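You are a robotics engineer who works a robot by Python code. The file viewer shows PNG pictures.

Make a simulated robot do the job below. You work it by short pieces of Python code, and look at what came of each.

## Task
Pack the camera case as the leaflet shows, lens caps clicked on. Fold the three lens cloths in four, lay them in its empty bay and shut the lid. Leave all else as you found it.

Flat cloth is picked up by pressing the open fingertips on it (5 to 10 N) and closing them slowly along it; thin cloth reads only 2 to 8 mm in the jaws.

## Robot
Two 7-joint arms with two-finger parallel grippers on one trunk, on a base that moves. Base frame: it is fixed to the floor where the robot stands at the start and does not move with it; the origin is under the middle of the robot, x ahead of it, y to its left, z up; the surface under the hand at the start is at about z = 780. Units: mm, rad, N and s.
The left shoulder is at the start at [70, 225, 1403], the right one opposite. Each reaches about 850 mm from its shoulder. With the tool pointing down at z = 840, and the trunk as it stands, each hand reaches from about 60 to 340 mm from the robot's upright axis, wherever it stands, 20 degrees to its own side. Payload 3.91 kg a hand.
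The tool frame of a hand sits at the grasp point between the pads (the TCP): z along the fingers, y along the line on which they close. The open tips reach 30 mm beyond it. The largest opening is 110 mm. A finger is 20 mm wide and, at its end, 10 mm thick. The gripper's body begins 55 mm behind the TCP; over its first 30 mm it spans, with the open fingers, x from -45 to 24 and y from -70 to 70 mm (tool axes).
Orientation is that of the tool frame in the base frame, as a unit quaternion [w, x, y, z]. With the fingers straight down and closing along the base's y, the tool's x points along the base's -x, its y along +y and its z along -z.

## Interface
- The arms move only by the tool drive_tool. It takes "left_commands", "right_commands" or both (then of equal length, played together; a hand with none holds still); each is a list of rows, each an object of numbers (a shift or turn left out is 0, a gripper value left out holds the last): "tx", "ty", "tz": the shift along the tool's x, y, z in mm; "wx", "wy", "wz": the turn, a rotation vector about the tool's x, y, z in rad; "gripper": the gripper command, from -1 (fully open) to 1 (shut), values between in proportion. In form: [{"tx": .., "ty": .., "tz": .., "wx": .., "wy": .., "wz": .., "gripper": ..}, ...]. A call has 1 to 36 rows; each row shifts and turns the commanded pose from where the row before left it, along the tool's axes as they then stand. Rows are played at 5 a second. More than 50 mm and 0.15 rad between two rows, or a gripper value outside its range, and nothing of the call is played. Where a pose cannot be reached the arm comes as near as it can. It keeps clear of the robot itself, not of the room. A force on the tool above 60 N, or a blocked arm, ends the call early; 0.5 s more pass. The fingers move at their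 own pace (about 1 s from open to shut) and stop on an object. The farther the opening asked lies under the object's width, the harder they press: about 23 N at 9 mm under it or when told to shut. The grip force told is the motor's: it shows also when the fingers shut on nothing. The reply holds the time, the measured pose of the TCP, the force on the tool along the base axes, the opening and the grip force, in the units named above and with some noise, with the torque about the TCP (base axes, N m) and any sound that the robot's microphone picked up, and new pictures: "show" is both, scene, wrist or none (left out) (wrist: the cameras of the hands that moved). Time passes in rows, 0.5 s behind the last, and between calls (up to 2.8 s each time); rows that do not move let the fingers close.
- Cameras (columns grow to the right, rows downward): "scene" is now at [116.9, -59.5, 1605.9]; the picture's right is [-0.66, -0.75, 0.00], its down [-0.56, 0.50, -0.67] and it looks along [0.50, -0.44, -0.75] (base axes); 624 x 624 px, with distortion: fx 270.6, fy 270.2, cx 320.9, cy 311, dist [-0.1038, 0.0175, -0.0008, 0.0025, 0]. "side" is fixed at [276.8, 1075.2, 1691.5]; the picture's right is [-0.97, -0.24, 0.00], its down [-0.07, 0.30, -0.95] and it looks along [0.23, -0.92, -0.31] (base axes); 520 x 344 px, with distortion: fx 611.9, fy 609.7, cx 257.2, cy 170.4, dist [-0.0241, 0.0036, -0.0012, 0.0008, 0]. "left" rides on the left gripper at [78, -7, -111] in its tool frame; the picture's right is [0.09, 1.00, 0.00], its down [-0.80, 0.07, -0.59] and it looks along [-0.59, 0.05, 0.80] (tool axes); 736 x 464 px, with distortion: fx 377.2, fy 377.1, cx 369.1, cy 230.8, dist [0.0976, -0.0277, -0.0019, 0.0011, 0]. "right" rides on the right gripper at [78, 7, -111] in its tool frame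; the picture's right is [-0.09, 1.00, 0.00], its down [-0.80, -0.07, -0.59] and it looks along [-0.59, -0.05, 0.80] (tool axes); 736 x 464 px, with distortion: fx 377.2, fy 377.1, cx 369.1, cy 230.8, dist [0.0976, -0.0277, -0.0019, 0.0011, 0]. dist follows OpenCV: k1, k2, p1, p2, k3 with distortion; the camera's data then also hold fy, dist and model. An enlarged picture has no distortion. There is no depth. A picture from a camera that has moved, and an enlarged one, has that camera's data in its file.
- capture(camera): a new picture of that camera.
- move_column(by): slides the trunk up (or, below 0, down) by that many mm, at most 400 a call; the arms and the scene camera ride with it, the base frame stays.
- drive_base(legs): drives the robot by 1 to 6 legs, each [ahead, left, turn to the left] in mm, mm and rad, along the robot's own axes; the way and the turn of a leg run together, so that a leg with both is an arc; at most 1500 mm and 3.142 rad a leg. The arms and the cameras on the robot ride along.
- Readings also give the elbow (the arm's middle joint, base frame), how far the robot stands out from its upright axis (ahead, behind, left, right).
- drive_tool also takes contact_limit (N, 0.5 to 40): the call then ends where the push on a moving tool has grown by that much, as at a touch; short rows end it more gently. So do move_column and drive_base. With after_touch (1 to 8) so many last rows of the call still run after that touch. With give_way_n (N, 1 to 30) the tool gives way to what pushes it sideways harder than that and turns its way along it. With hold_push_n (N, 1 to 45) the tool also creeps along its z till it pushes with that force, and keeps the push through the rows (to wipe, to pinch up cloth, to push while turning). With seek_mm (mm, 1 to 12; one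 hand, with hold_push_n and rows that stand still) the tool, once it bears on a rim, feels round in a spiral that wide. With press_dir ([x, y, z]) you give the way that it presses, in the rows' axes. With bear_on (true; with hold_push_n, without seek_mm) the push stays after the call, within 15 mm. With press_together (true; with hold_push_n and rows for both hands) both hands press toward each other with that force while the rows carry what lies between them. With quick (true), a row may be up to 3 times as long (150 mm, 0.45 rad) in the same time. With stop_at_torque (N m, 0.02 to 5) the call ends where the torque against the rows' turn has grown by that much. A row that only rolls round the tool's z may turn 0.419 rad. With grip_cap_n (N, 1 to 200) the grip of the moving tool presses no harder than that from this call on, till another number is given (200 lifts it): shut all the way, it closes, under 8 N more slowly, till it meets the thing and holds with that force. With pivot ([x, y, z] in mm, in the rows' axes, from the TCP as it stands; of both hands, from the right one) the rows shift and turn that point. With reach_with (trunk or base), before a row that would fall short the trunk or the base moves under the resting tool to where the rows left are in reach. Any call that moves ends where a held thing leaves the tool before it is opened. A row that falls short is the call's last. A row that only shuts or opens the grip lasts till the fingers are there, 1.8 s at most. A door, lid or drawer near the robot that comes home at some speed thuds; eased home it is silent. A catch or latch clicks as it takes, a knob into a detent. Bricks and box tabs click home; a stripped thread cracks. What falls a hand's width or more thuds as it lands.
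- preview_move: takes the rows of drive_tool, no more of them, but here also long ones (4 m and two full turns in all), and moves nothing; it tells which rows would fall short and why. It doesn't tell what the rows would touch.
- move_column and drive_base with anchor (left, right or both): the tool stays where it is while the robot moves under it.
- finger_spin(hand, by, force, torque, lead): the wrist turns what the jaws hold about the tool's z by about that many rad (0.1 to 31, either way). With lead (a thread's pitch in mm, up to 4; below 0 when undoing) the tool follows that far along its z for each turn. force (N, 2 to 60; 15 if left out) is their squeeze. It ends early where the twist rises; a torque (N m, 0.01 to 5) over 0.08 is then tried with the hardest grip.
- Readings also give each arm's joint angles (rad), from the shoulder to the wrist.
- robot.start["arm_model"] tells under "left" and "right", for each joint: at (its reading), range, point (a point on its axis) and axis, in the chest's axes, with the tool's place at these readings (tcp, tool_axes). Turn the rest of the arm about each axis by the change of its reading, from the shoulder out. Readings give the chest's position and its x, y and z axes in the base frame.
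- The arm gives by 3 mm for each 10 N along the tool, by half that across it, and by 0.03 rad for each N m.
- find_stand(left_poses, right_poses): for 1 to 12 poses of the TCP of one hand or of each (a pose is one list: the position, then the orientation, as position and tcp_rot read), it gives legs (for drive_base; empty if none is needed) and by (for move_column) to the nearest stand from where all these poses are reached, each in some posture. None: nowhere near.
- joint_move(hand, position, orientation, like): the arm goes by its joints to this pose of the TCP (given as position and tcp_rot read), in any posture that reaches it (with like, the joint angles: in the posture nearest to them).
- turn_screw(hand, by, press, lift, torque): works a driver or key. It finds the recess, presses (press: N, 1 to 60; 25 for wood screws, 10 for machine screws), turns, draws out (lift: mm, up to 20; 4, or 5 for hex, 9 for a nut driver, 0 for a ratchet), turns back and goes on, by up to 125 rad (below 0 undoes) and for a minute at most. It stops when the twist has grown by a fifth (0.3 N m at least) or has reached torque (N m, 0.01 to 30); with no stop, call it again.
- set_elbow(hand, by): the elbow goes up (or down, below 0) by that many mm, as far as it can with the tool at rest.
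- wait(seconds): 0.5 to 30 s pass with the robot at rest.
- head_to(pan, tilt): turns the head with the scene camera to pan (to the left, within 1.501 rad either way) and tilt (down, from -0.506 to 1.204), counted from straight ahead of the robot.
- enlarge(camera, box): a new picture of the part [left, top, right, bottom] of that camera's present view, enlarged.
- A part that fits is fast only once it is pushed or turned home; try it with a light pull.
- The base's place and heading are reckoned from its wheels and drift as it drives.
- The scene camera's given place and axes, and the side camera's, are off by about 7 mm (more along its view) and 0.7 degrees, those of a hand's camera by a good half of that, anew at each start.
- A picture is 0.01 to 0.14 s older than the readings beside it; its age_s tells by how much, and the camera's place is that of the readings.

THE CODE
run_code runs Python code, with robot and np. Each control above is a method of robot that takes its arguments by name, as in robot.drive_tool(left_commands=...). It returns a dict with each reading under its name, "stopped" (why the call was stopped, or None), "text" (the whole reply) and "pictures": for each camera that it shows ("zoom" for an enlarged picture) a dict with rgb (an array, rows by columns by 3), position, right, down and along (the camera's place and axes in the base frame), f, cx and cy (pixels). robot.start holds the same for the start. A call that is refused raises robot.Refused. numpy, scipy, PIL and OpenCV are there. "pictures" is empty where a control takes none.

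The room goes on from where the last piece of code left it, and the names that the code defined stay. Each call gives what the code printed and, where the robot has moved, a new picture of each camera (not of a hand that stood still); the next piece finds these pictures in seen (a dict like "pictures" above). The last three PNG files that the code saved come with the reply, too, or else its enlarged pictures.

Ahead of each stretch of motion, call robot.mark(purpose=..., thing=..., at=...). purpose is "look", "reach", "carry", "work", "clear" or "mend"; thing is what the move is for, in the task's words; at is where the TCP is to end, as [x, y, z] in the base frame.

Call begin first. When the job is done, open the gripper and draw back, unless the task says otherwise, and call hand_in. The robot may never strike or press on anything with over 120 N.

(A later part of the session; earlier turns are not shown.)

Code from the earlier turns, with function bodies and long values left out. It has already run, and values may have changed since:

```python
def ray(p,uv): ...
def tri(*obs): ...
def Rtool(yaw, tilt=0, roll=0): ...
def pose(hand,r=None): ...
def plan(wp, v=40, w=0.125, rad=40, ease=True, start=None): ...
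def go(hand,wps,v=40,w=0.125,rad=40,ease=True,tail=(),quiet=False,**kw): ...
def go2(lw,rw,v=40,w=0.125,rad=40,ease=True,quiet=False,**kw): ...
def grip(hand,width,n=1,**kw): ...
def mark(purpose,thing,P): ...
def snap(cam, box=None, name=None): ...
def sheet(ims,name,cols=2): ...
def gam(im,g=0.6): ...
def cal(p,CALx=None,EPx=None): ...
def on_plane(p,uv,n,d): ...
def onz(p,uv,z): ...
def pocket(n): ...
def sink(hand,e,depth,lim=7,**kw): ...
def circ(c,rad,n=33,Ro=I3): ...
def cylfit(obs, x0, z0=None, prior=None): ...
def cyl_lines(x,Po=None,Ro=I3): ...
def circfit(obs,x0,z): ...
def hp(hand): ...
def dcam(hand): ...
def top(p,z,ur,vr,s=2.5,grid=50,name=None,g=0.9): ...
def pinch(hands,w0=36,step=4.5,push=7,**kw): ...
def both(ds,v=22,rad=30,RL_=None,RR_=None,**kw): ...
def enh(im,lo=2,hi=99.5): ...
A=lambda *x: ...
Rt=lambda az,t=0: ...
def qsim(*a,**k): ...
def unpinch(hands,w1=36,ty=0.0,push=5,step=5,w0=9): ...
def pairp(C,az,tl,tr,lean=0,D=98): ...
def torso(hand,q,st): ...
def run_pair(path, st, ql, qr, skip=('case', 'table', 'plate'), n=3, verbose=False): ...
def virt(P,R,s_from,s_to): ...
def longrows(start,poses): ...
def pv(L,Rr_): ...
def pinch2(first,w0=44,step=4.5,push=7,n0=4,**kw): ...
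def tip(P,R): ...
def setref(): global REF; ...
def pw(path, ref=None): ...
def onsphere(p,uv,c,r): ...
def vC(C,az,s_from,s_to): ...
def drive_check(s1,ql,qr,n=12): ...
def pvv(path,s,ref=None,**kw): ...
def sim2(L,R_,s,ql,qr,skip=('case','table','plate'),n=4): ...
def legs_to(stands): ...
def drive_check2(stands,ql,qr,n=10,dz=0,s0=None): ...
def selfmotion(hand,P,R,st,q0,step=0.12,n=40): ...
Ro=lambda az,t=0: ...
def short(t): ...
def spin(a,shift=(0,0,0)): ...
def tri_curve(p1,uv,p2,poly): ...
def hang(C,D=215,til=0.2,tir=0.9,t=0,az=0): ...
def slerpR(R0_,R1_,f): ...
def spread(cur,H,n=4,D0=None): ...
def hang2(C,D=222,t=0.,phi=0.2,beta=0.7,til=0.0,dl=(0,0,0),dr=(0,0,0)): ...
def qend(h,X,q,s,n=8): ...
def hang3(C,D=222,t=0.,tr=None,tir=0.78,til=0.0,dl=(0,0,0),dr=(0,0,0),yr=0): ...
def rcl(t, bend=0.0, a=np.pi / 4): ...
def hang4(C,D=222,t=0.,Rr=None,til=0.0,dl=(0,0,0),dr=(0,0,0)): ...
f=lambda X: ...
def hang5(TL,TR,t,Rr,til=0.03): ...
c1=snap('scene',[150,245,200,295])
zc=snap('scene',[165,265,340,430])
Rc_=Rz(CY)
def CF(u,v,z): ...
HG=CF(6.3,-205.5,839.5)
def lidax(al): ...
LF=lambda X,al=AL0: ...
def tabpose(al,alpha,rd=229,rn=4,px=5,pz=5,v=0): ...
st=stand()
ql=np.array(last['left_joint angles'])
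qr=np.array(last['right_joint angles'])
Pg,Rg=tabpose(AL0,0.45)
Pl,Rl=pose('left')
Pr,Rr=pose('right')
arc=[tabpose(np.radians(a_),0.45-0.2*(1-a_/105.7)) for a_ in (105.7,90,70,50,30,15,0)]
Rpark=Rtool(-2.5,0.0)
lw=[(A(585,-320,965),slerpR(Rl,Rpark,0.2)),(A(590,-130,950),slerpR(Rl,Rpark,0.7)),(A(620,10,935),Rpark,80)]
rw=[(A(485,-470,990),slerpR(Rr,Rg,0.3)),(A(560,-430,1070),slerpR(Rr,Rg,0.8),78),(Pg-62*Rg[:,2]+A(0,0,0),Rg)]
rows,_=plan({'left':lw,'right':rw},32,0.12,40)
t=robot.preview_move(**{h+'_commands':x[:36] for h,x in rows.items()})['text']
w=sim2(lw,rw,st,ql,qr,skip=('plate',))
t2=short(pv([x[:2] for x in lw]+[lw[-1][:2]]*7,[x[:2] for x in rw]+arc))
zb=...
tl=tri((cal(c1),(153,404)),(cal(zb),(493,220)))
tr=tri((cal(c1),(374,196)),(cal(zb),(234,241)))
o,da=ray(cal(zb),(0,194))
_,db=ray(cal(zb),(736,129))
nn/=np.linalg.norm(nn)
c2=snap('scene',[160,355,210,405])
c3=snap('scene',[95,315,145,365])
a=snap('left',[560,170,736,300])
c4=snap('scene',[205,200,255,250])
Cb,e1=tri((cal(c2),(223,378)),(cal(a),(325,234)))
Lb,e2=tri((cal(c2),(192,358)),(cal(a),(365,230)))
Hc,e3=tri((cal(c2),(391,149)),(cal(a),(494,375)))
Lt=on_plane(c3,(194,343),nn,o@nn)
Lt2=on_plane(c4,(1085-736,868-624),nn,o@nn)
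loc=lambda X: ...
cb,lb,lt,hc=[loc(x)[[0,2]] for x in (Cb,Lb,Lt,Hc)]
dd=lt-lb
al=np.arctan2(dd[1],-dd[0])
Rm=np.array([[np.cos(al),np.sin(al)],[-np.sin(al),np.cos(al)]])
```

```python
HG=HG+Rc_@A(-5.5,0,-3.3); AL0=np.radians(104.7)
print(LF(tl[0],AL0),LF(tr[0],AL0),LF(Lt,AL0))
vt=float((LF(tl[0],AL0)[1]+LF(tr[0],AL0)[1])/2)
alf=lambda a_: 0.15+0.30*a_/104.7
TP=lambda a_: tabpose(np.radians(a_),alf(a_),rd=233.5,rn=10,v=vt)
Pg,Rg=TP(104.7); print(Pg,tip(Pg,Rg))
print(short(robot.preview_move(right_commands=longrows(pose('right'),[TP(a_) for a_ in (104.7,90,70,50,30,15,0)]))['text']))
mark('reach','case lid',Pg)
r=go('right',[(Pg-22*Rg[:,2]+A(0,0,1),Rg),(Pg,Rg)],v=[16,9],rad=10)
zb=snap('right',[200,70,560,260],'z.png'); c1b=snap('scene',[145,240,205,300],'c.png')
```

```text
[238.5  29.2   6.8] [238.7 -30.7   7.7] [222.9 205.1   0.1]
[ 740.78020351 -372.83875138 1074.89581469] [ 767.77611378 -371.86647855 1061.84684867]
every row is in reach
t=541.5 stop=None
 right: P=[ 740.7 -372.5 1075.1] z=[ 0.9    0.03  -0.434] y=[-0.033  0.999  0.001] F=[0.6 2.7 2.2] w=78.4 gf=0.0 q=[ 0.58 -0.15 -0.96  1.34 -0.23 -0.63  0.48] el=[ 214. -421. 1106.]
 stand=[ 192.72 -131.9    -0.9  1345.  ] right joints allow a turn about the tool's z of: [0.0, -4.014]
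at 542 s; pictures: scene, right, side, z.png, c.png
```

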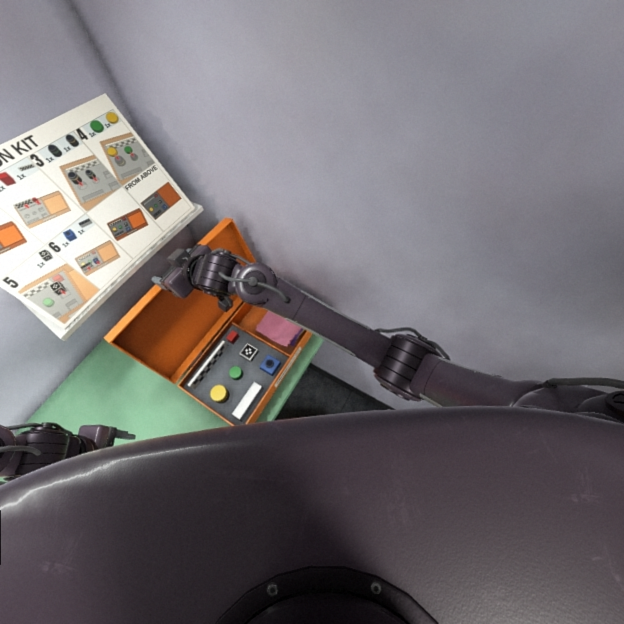

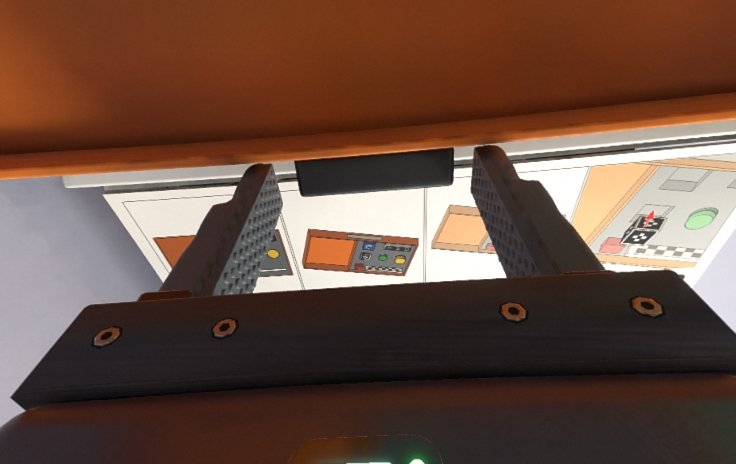

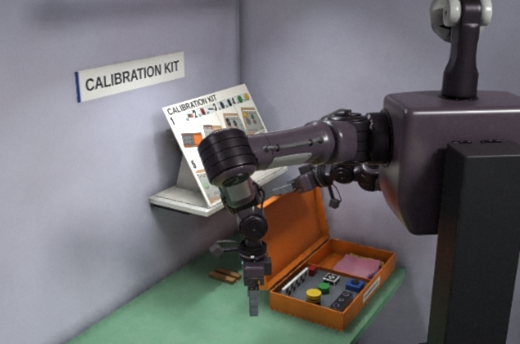

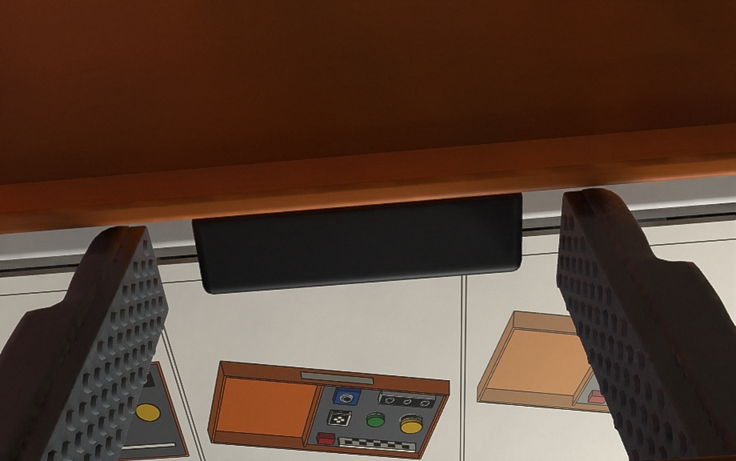

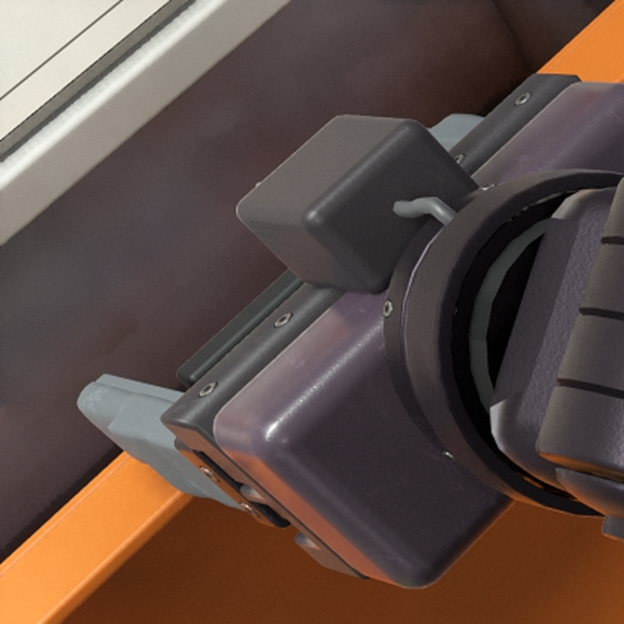

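```python
P_,R_=pose('right'); Tp=tip(P_,R_)
for uvc,uvh in (((153,404),(520,269)),((374,196),(206,293))):
    X,e=tri((cal(c1),uvc),(cal(zb),uvh)); print(X,e,(R_.T@(X-Tp)).round(1))
X1,X2=[(R_.T@(tri((cal(c1),u1),(cal(zb),u2))[0]-Tp)) for u1,u2 in (((153,404),(520,269)),((374,196),(206,293)))]
assert X1[2]<-5 and abs(X1[1]+X2[1])<4
r=grip('right',0,n=2,grip_cap_n=10)
```

```text
[ 758.4 -342.3 1065. ] [0.1, 0.1] [ 1.  29.6 -8.8]
[ 761.2 -401.9 1065.2] [0.3, 0.3] [  0.4 -30.1  -8.2]
t=543.5 stop=None
 right: P=[ 741.2 -371.6 1074.9] z=[ 0.897  0.034 -0.441] y=[-0.037  0.999  0.002] F=[1.2 4.6 1.6] w=59.8 gf=9.4 q=[ 0.58 -0.16 -0.95  1.33 -0.24 -0.64  0.48] el=[ 214. -421. 1106.]
 stand=[ 192.72 -131.9    -0.9  1344.9 ] right joints allow a turn about the tool's z of: [0.0, -4.014]
at 544 s; pictures: scene, right, side
```

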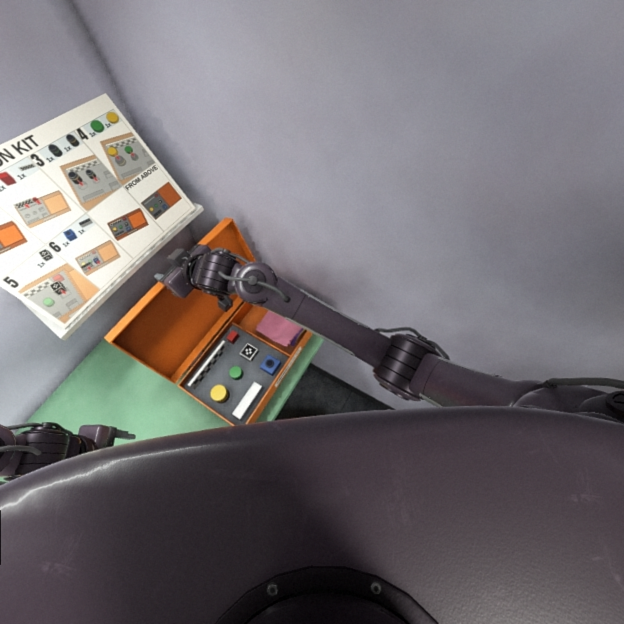

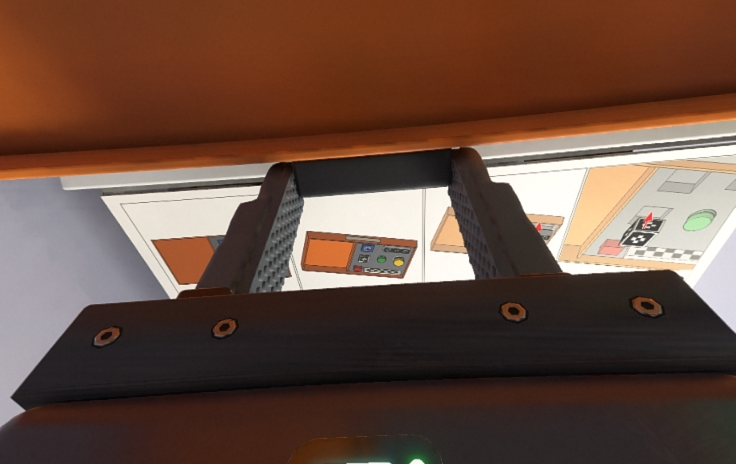

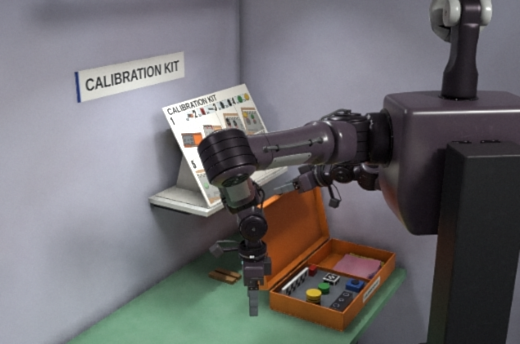

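```python
arcw=lambda a0,a1:[TP(a_) for a_ in np.linspace(a0,a1,int(abs(a1-a0)/3)+2)[1:]]
mark('work','case lid',TP(0)[0])
r=go('right',arcw(104.7,55),v=13,rad=0)
print(TP(55)[0].round(1))
zb=snap('right',[200,70,560,260],'z.png')
```

```text
t=547.5 stop=None
 right: P=[ 543.9 -378.3 1044.8] z=[ 0.955  0.038 -0.293] y=[-0.041  0.999 -0.003] F=[1.7 6.5 2.2] w=59.8 gf=9.2 q=[ 0.14  0.43 -0.97  2.   -0.06 -0.44  0.38] el=[   5. -434. 1070.]
 stand=[ 192.72 -131.9    -0.9  1345.  ] right joints allow a turn about the tool's z of: [2.618, -4.363]
[ 544.3 -379.9 1045.5]
at 547 s; pictures: scene, right, side, z.png
```

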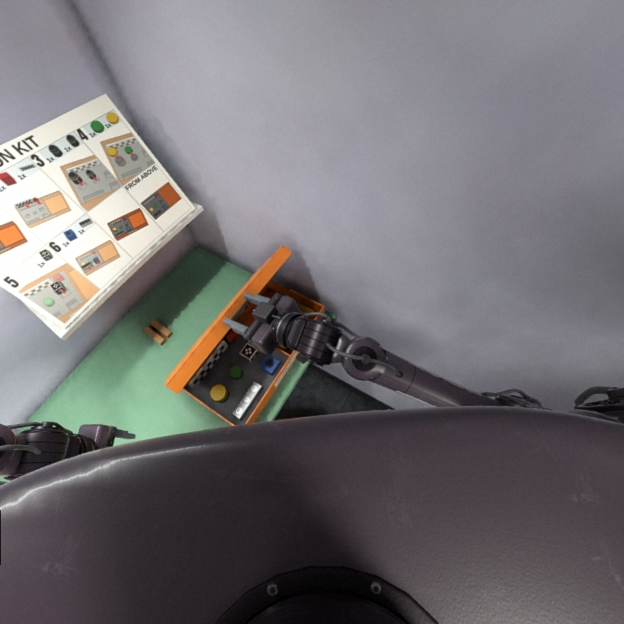

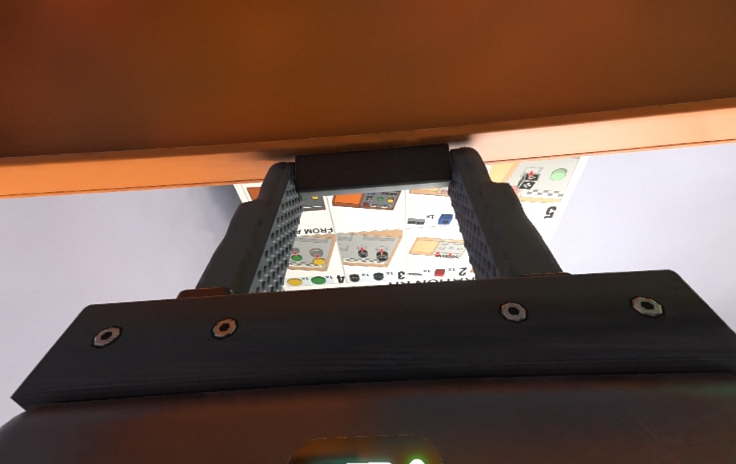

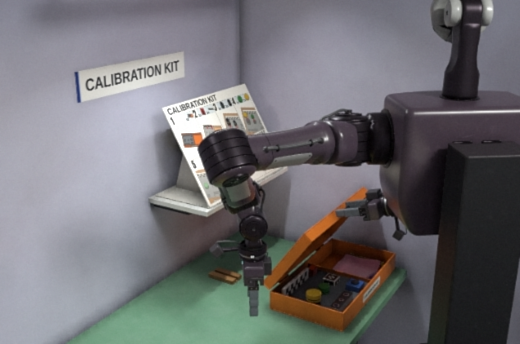

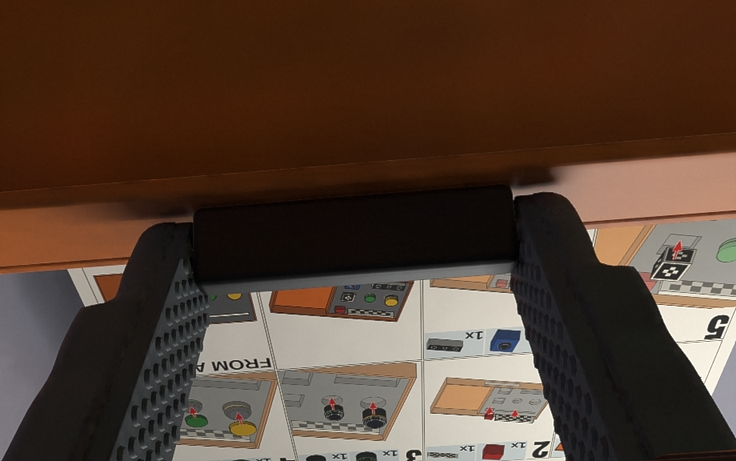

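```python
vt+=2.0
rows,_=plan({'right':arcw(55,5)},13,0.125,0); t=robot.preview_move(right_commands=rows['right'])['text']; print(t); assert 'every' in t
mark('work','case lid',TP(0)[0])
r=go('right',arcw(55,5),v=13,rad=0)
print(TP(5)[0].round(1))
zb=snap('right',[160,0,600,260],'z.png')
```

```text
every row is in reach
t=551.4 stop=None
 right: P=[ 437.2 -381.8  874.6] z=[ 0.986  0.032 -0.165] y=[-0.032  0.999  0.001] F=[3.9 3.9 0.7] w=59.8 gf=9.1 q=[-0.09  0.57 -1.03  1.64  0.14  0.27  0.27] el=[ -65. -407. 1083.]
 stand=[ 192.72 -131.9    -0.9  1344.  ] right joints allow a turn about the tool's z of: [3.491, -4.014]
[ 436.7 -381.8  875.5]
at 551 s; pictures: scene, right, side, z.png
```

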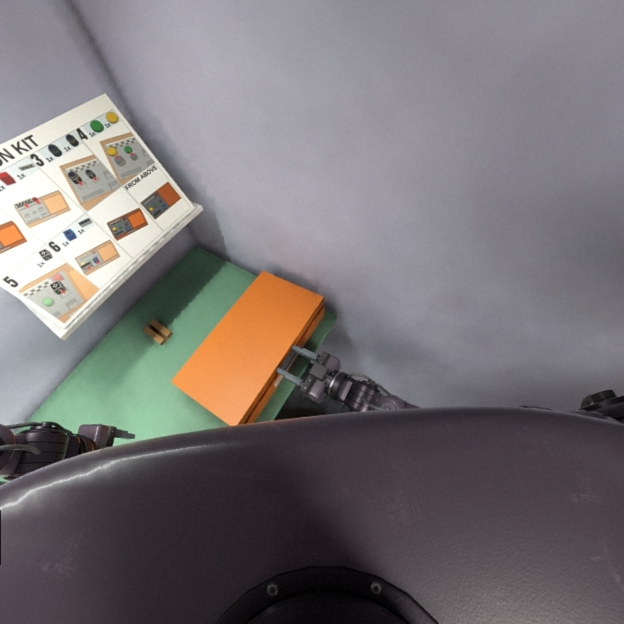

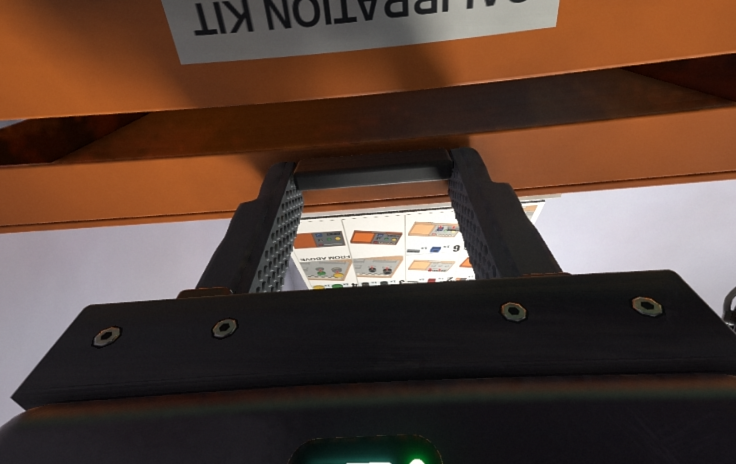

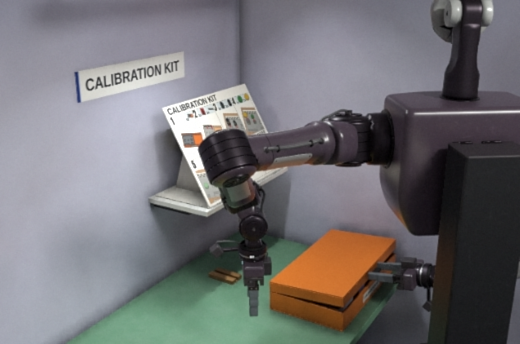

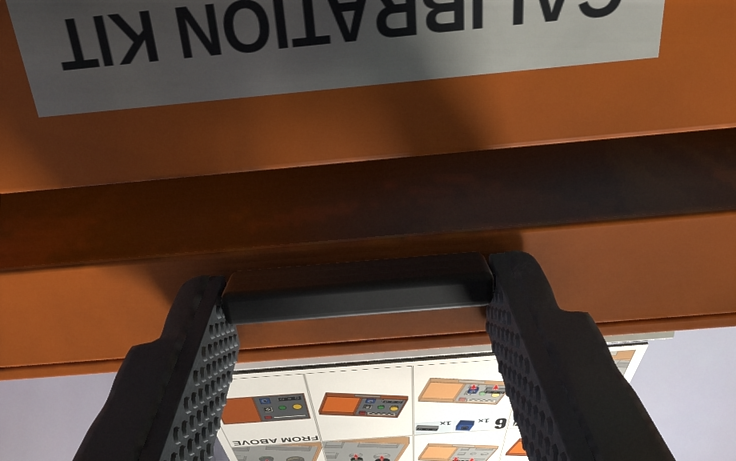

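```python
mark('work','case lid',TP(0)[0])
r=go('right',arcw(5,-1.3),v=3,rad=0,contact_limit=7)
print(TP(0)[0].round(1)); print([l for l in r['text'].split('\n') if 'sound' in l.lower() or 'click' in l.lower()])
zb=snap('right',[160,60,600,260]); s2=snap('side',[260,225,410,335])
sheet([gam(zb['rgb'],0.7),gam(s2['rgb'],0.8)],'a.png')
```

```text
t=553.9 stop=stopped in row 10 (right hand): the force on the tool changed by as much as was asked; the commanded pose now lies on the row's line, as far along as the tool got
 right: P=[ 435.4 -382.   856.2] z=[ 0.989  0.038 -0.14 ] y=[-0.038  0.999  0.002] F=[2.3 3.1 3.1] w=59.8 gf=9.3 q=[-0.08  0.53 -1.03  1.54  0.14  0.36  0.27] el=[ -57. -402. 1077.]
 stand=[ 192.72 -131.9    -0.9  1344.  ] right joints allow a turn about the tool's z of: [3.491, -4.014] stopped in row 10 (right hand): the force on the tool changed by as much as was asked; the commanded pose now lies on the row's line, as far along as the tool got
[ 434.8 -381.9  854.9]
[]
at 554 s; pictures: scene, right, side, a.png
```

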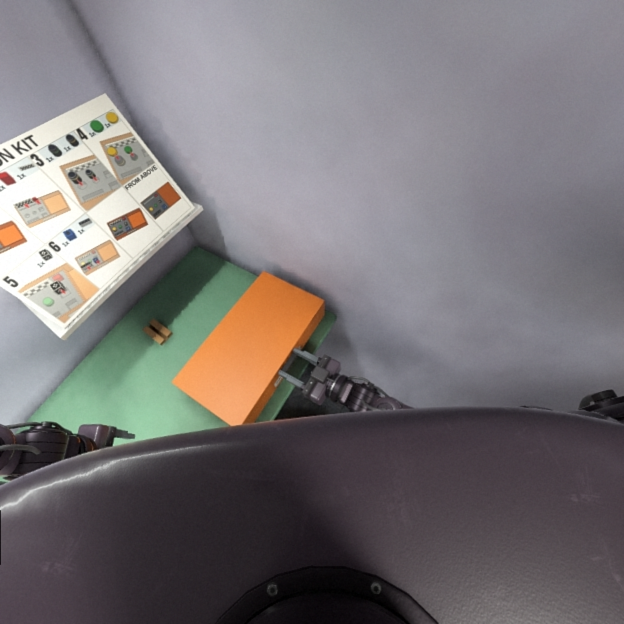

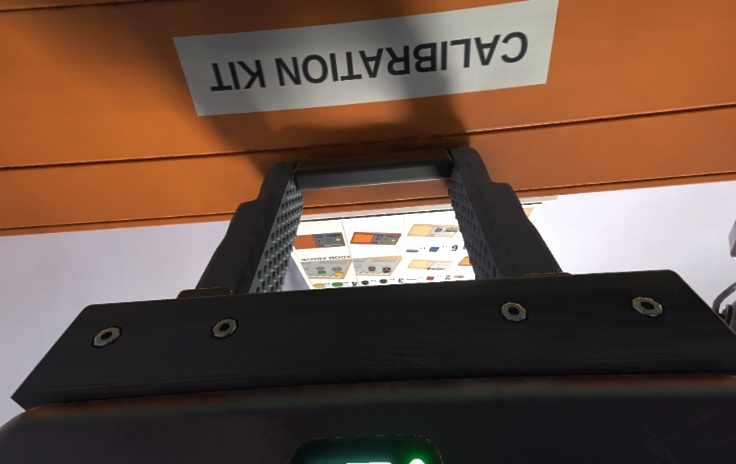

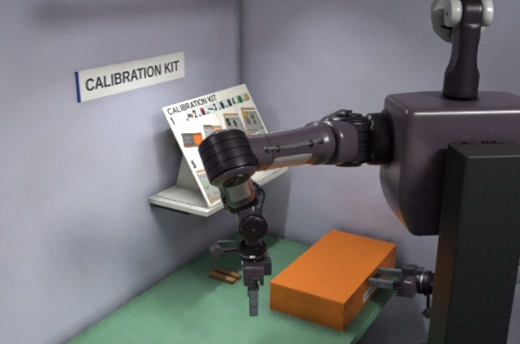

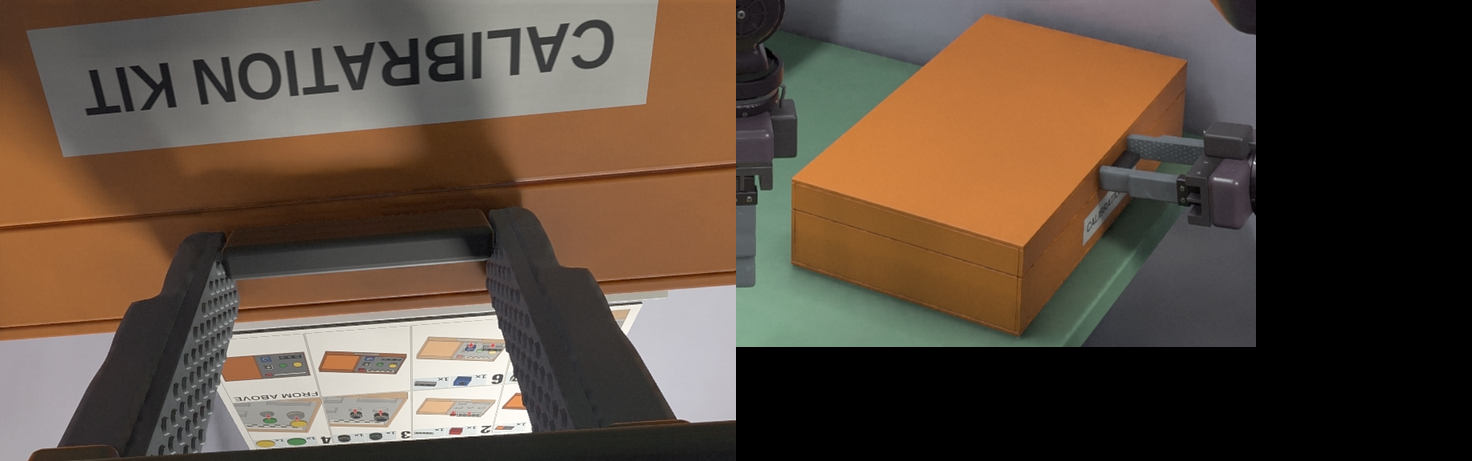

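```python
P_,R_=pose('right')
wps=[(P_+A(-35,-1,6),R_),(P_+A(-75,-25,45),R_,105)]
rows,_=plan({'right':wps},[14,25],0.125,20); t=robot.preview_move(right_commands=rows['right'])['text']; print(t); assert 'every' in t
mark('clear','case lid',wps[-1][0])
r=grip('right',80,n=2,grip_cap_n=200)
r=go('right',wps,v=[14,25],rad=20)
s2=snap('side',[255,222,420,338]); c=snap('scene',[130,255,345,430]); zb=snap('right',[100,0,660,300])
sheet([gam(s2['rgb'],0.8),gam(c['rgb'],0.8),gam(zb['rgb'],0.7),top(c,864,(440,730),(-630,-140),s=1.4,grid=50)],'a.png')
```

```text
every row is in reach
t=555.0 stop=None
 right: P=[ 434.1 -383.6  856.4] z=[ 0.988  0.038 -0.148] y=[-0.039  0.999 -0.002] F=[0.9 0.8 1.8] w=79.8 gf=0.0 q=[-0.08  0.54 -1.03  1.55  0.14  0.35  0.27] el=[ -58. -404. 1078.]
 stand=[ 192.72 -131.9    -0.9  1344.1 ] right joints allow a turn about the tool's z of: [3.491, -4.014]
t=557.0 stop=None
 right: P=[ 360.1 -406.5  900.6] z=[ 0.989  0.04  -0.139] y=[-0.039  0.999  0.007] F=[1.4 0.6 1.1] w=105.0 gf=0.1 q=[-0.22  0.81 -0.96  1.81  0.18  0.38  0.34] el=[-126. -426. 1129.]
 stand=[ 192.72 -131.9    -0.9  1344.1 ] right joints allow a turn about the tool's z of: [3.316, -3.665]
at 557 s; pictures: scene, right, side, a.png
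```

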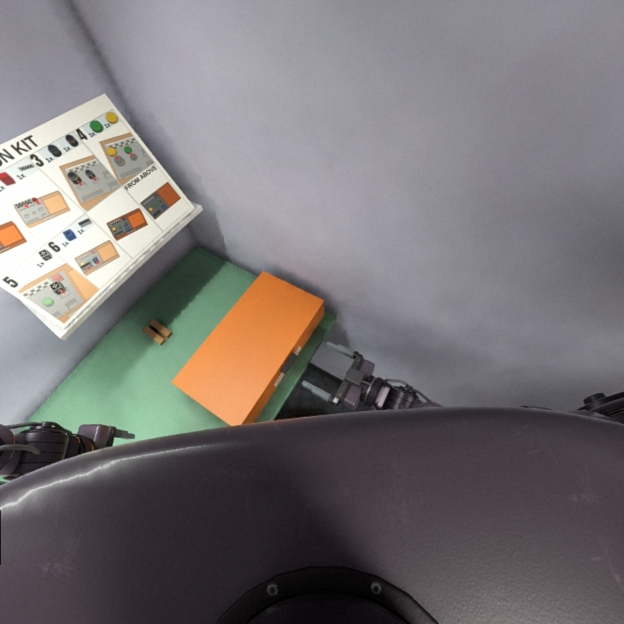

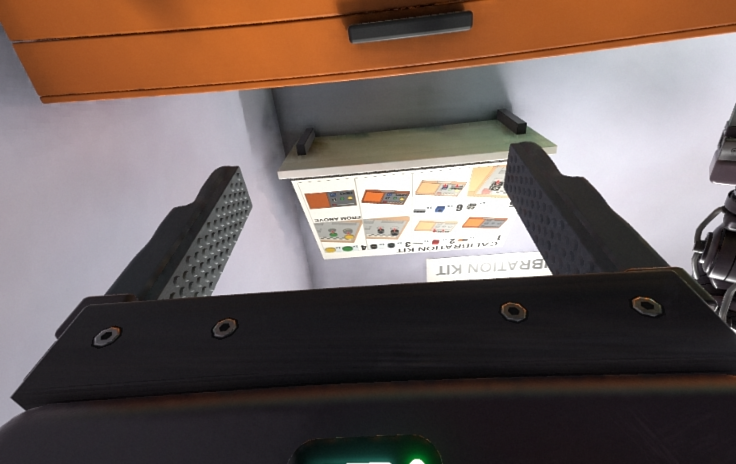

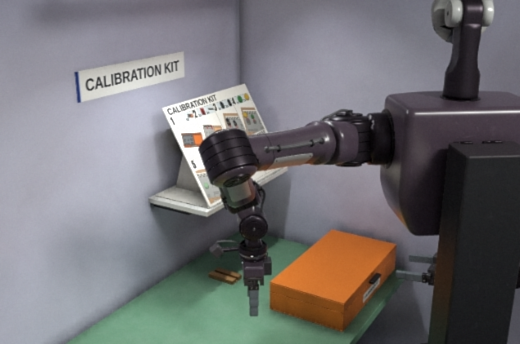

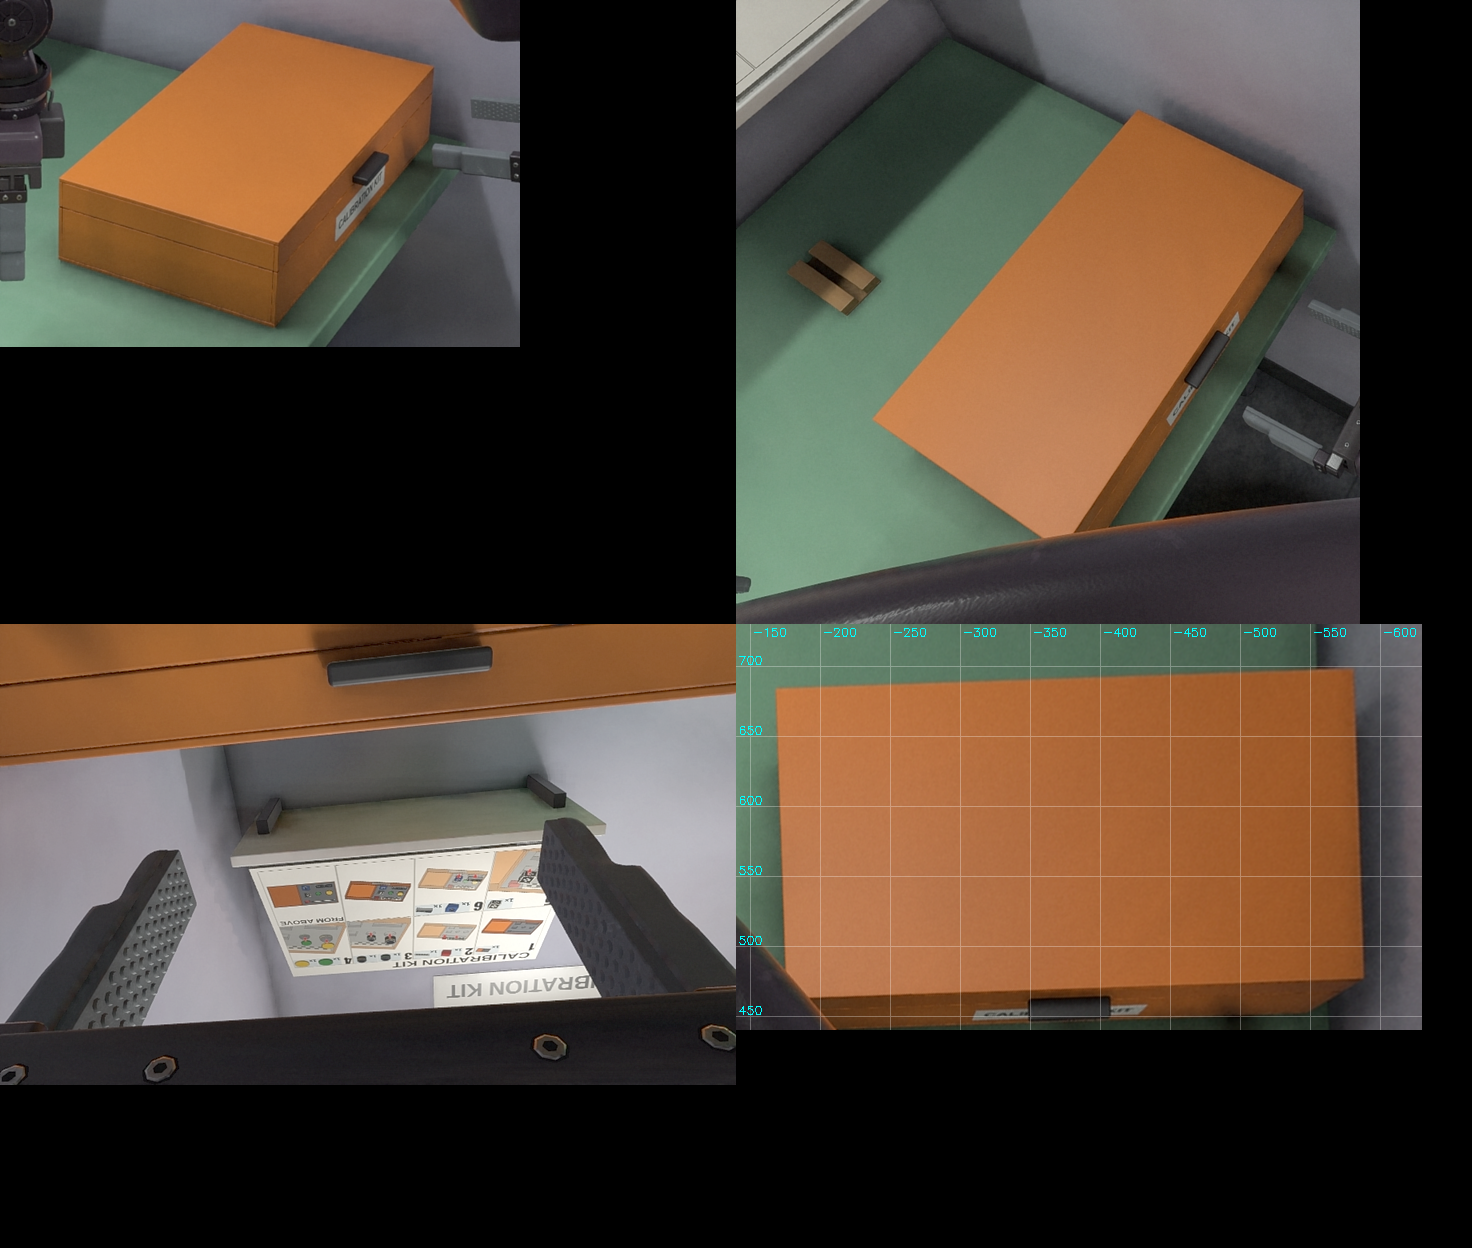

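Request:
hand_in()

```text
Handed in.
```

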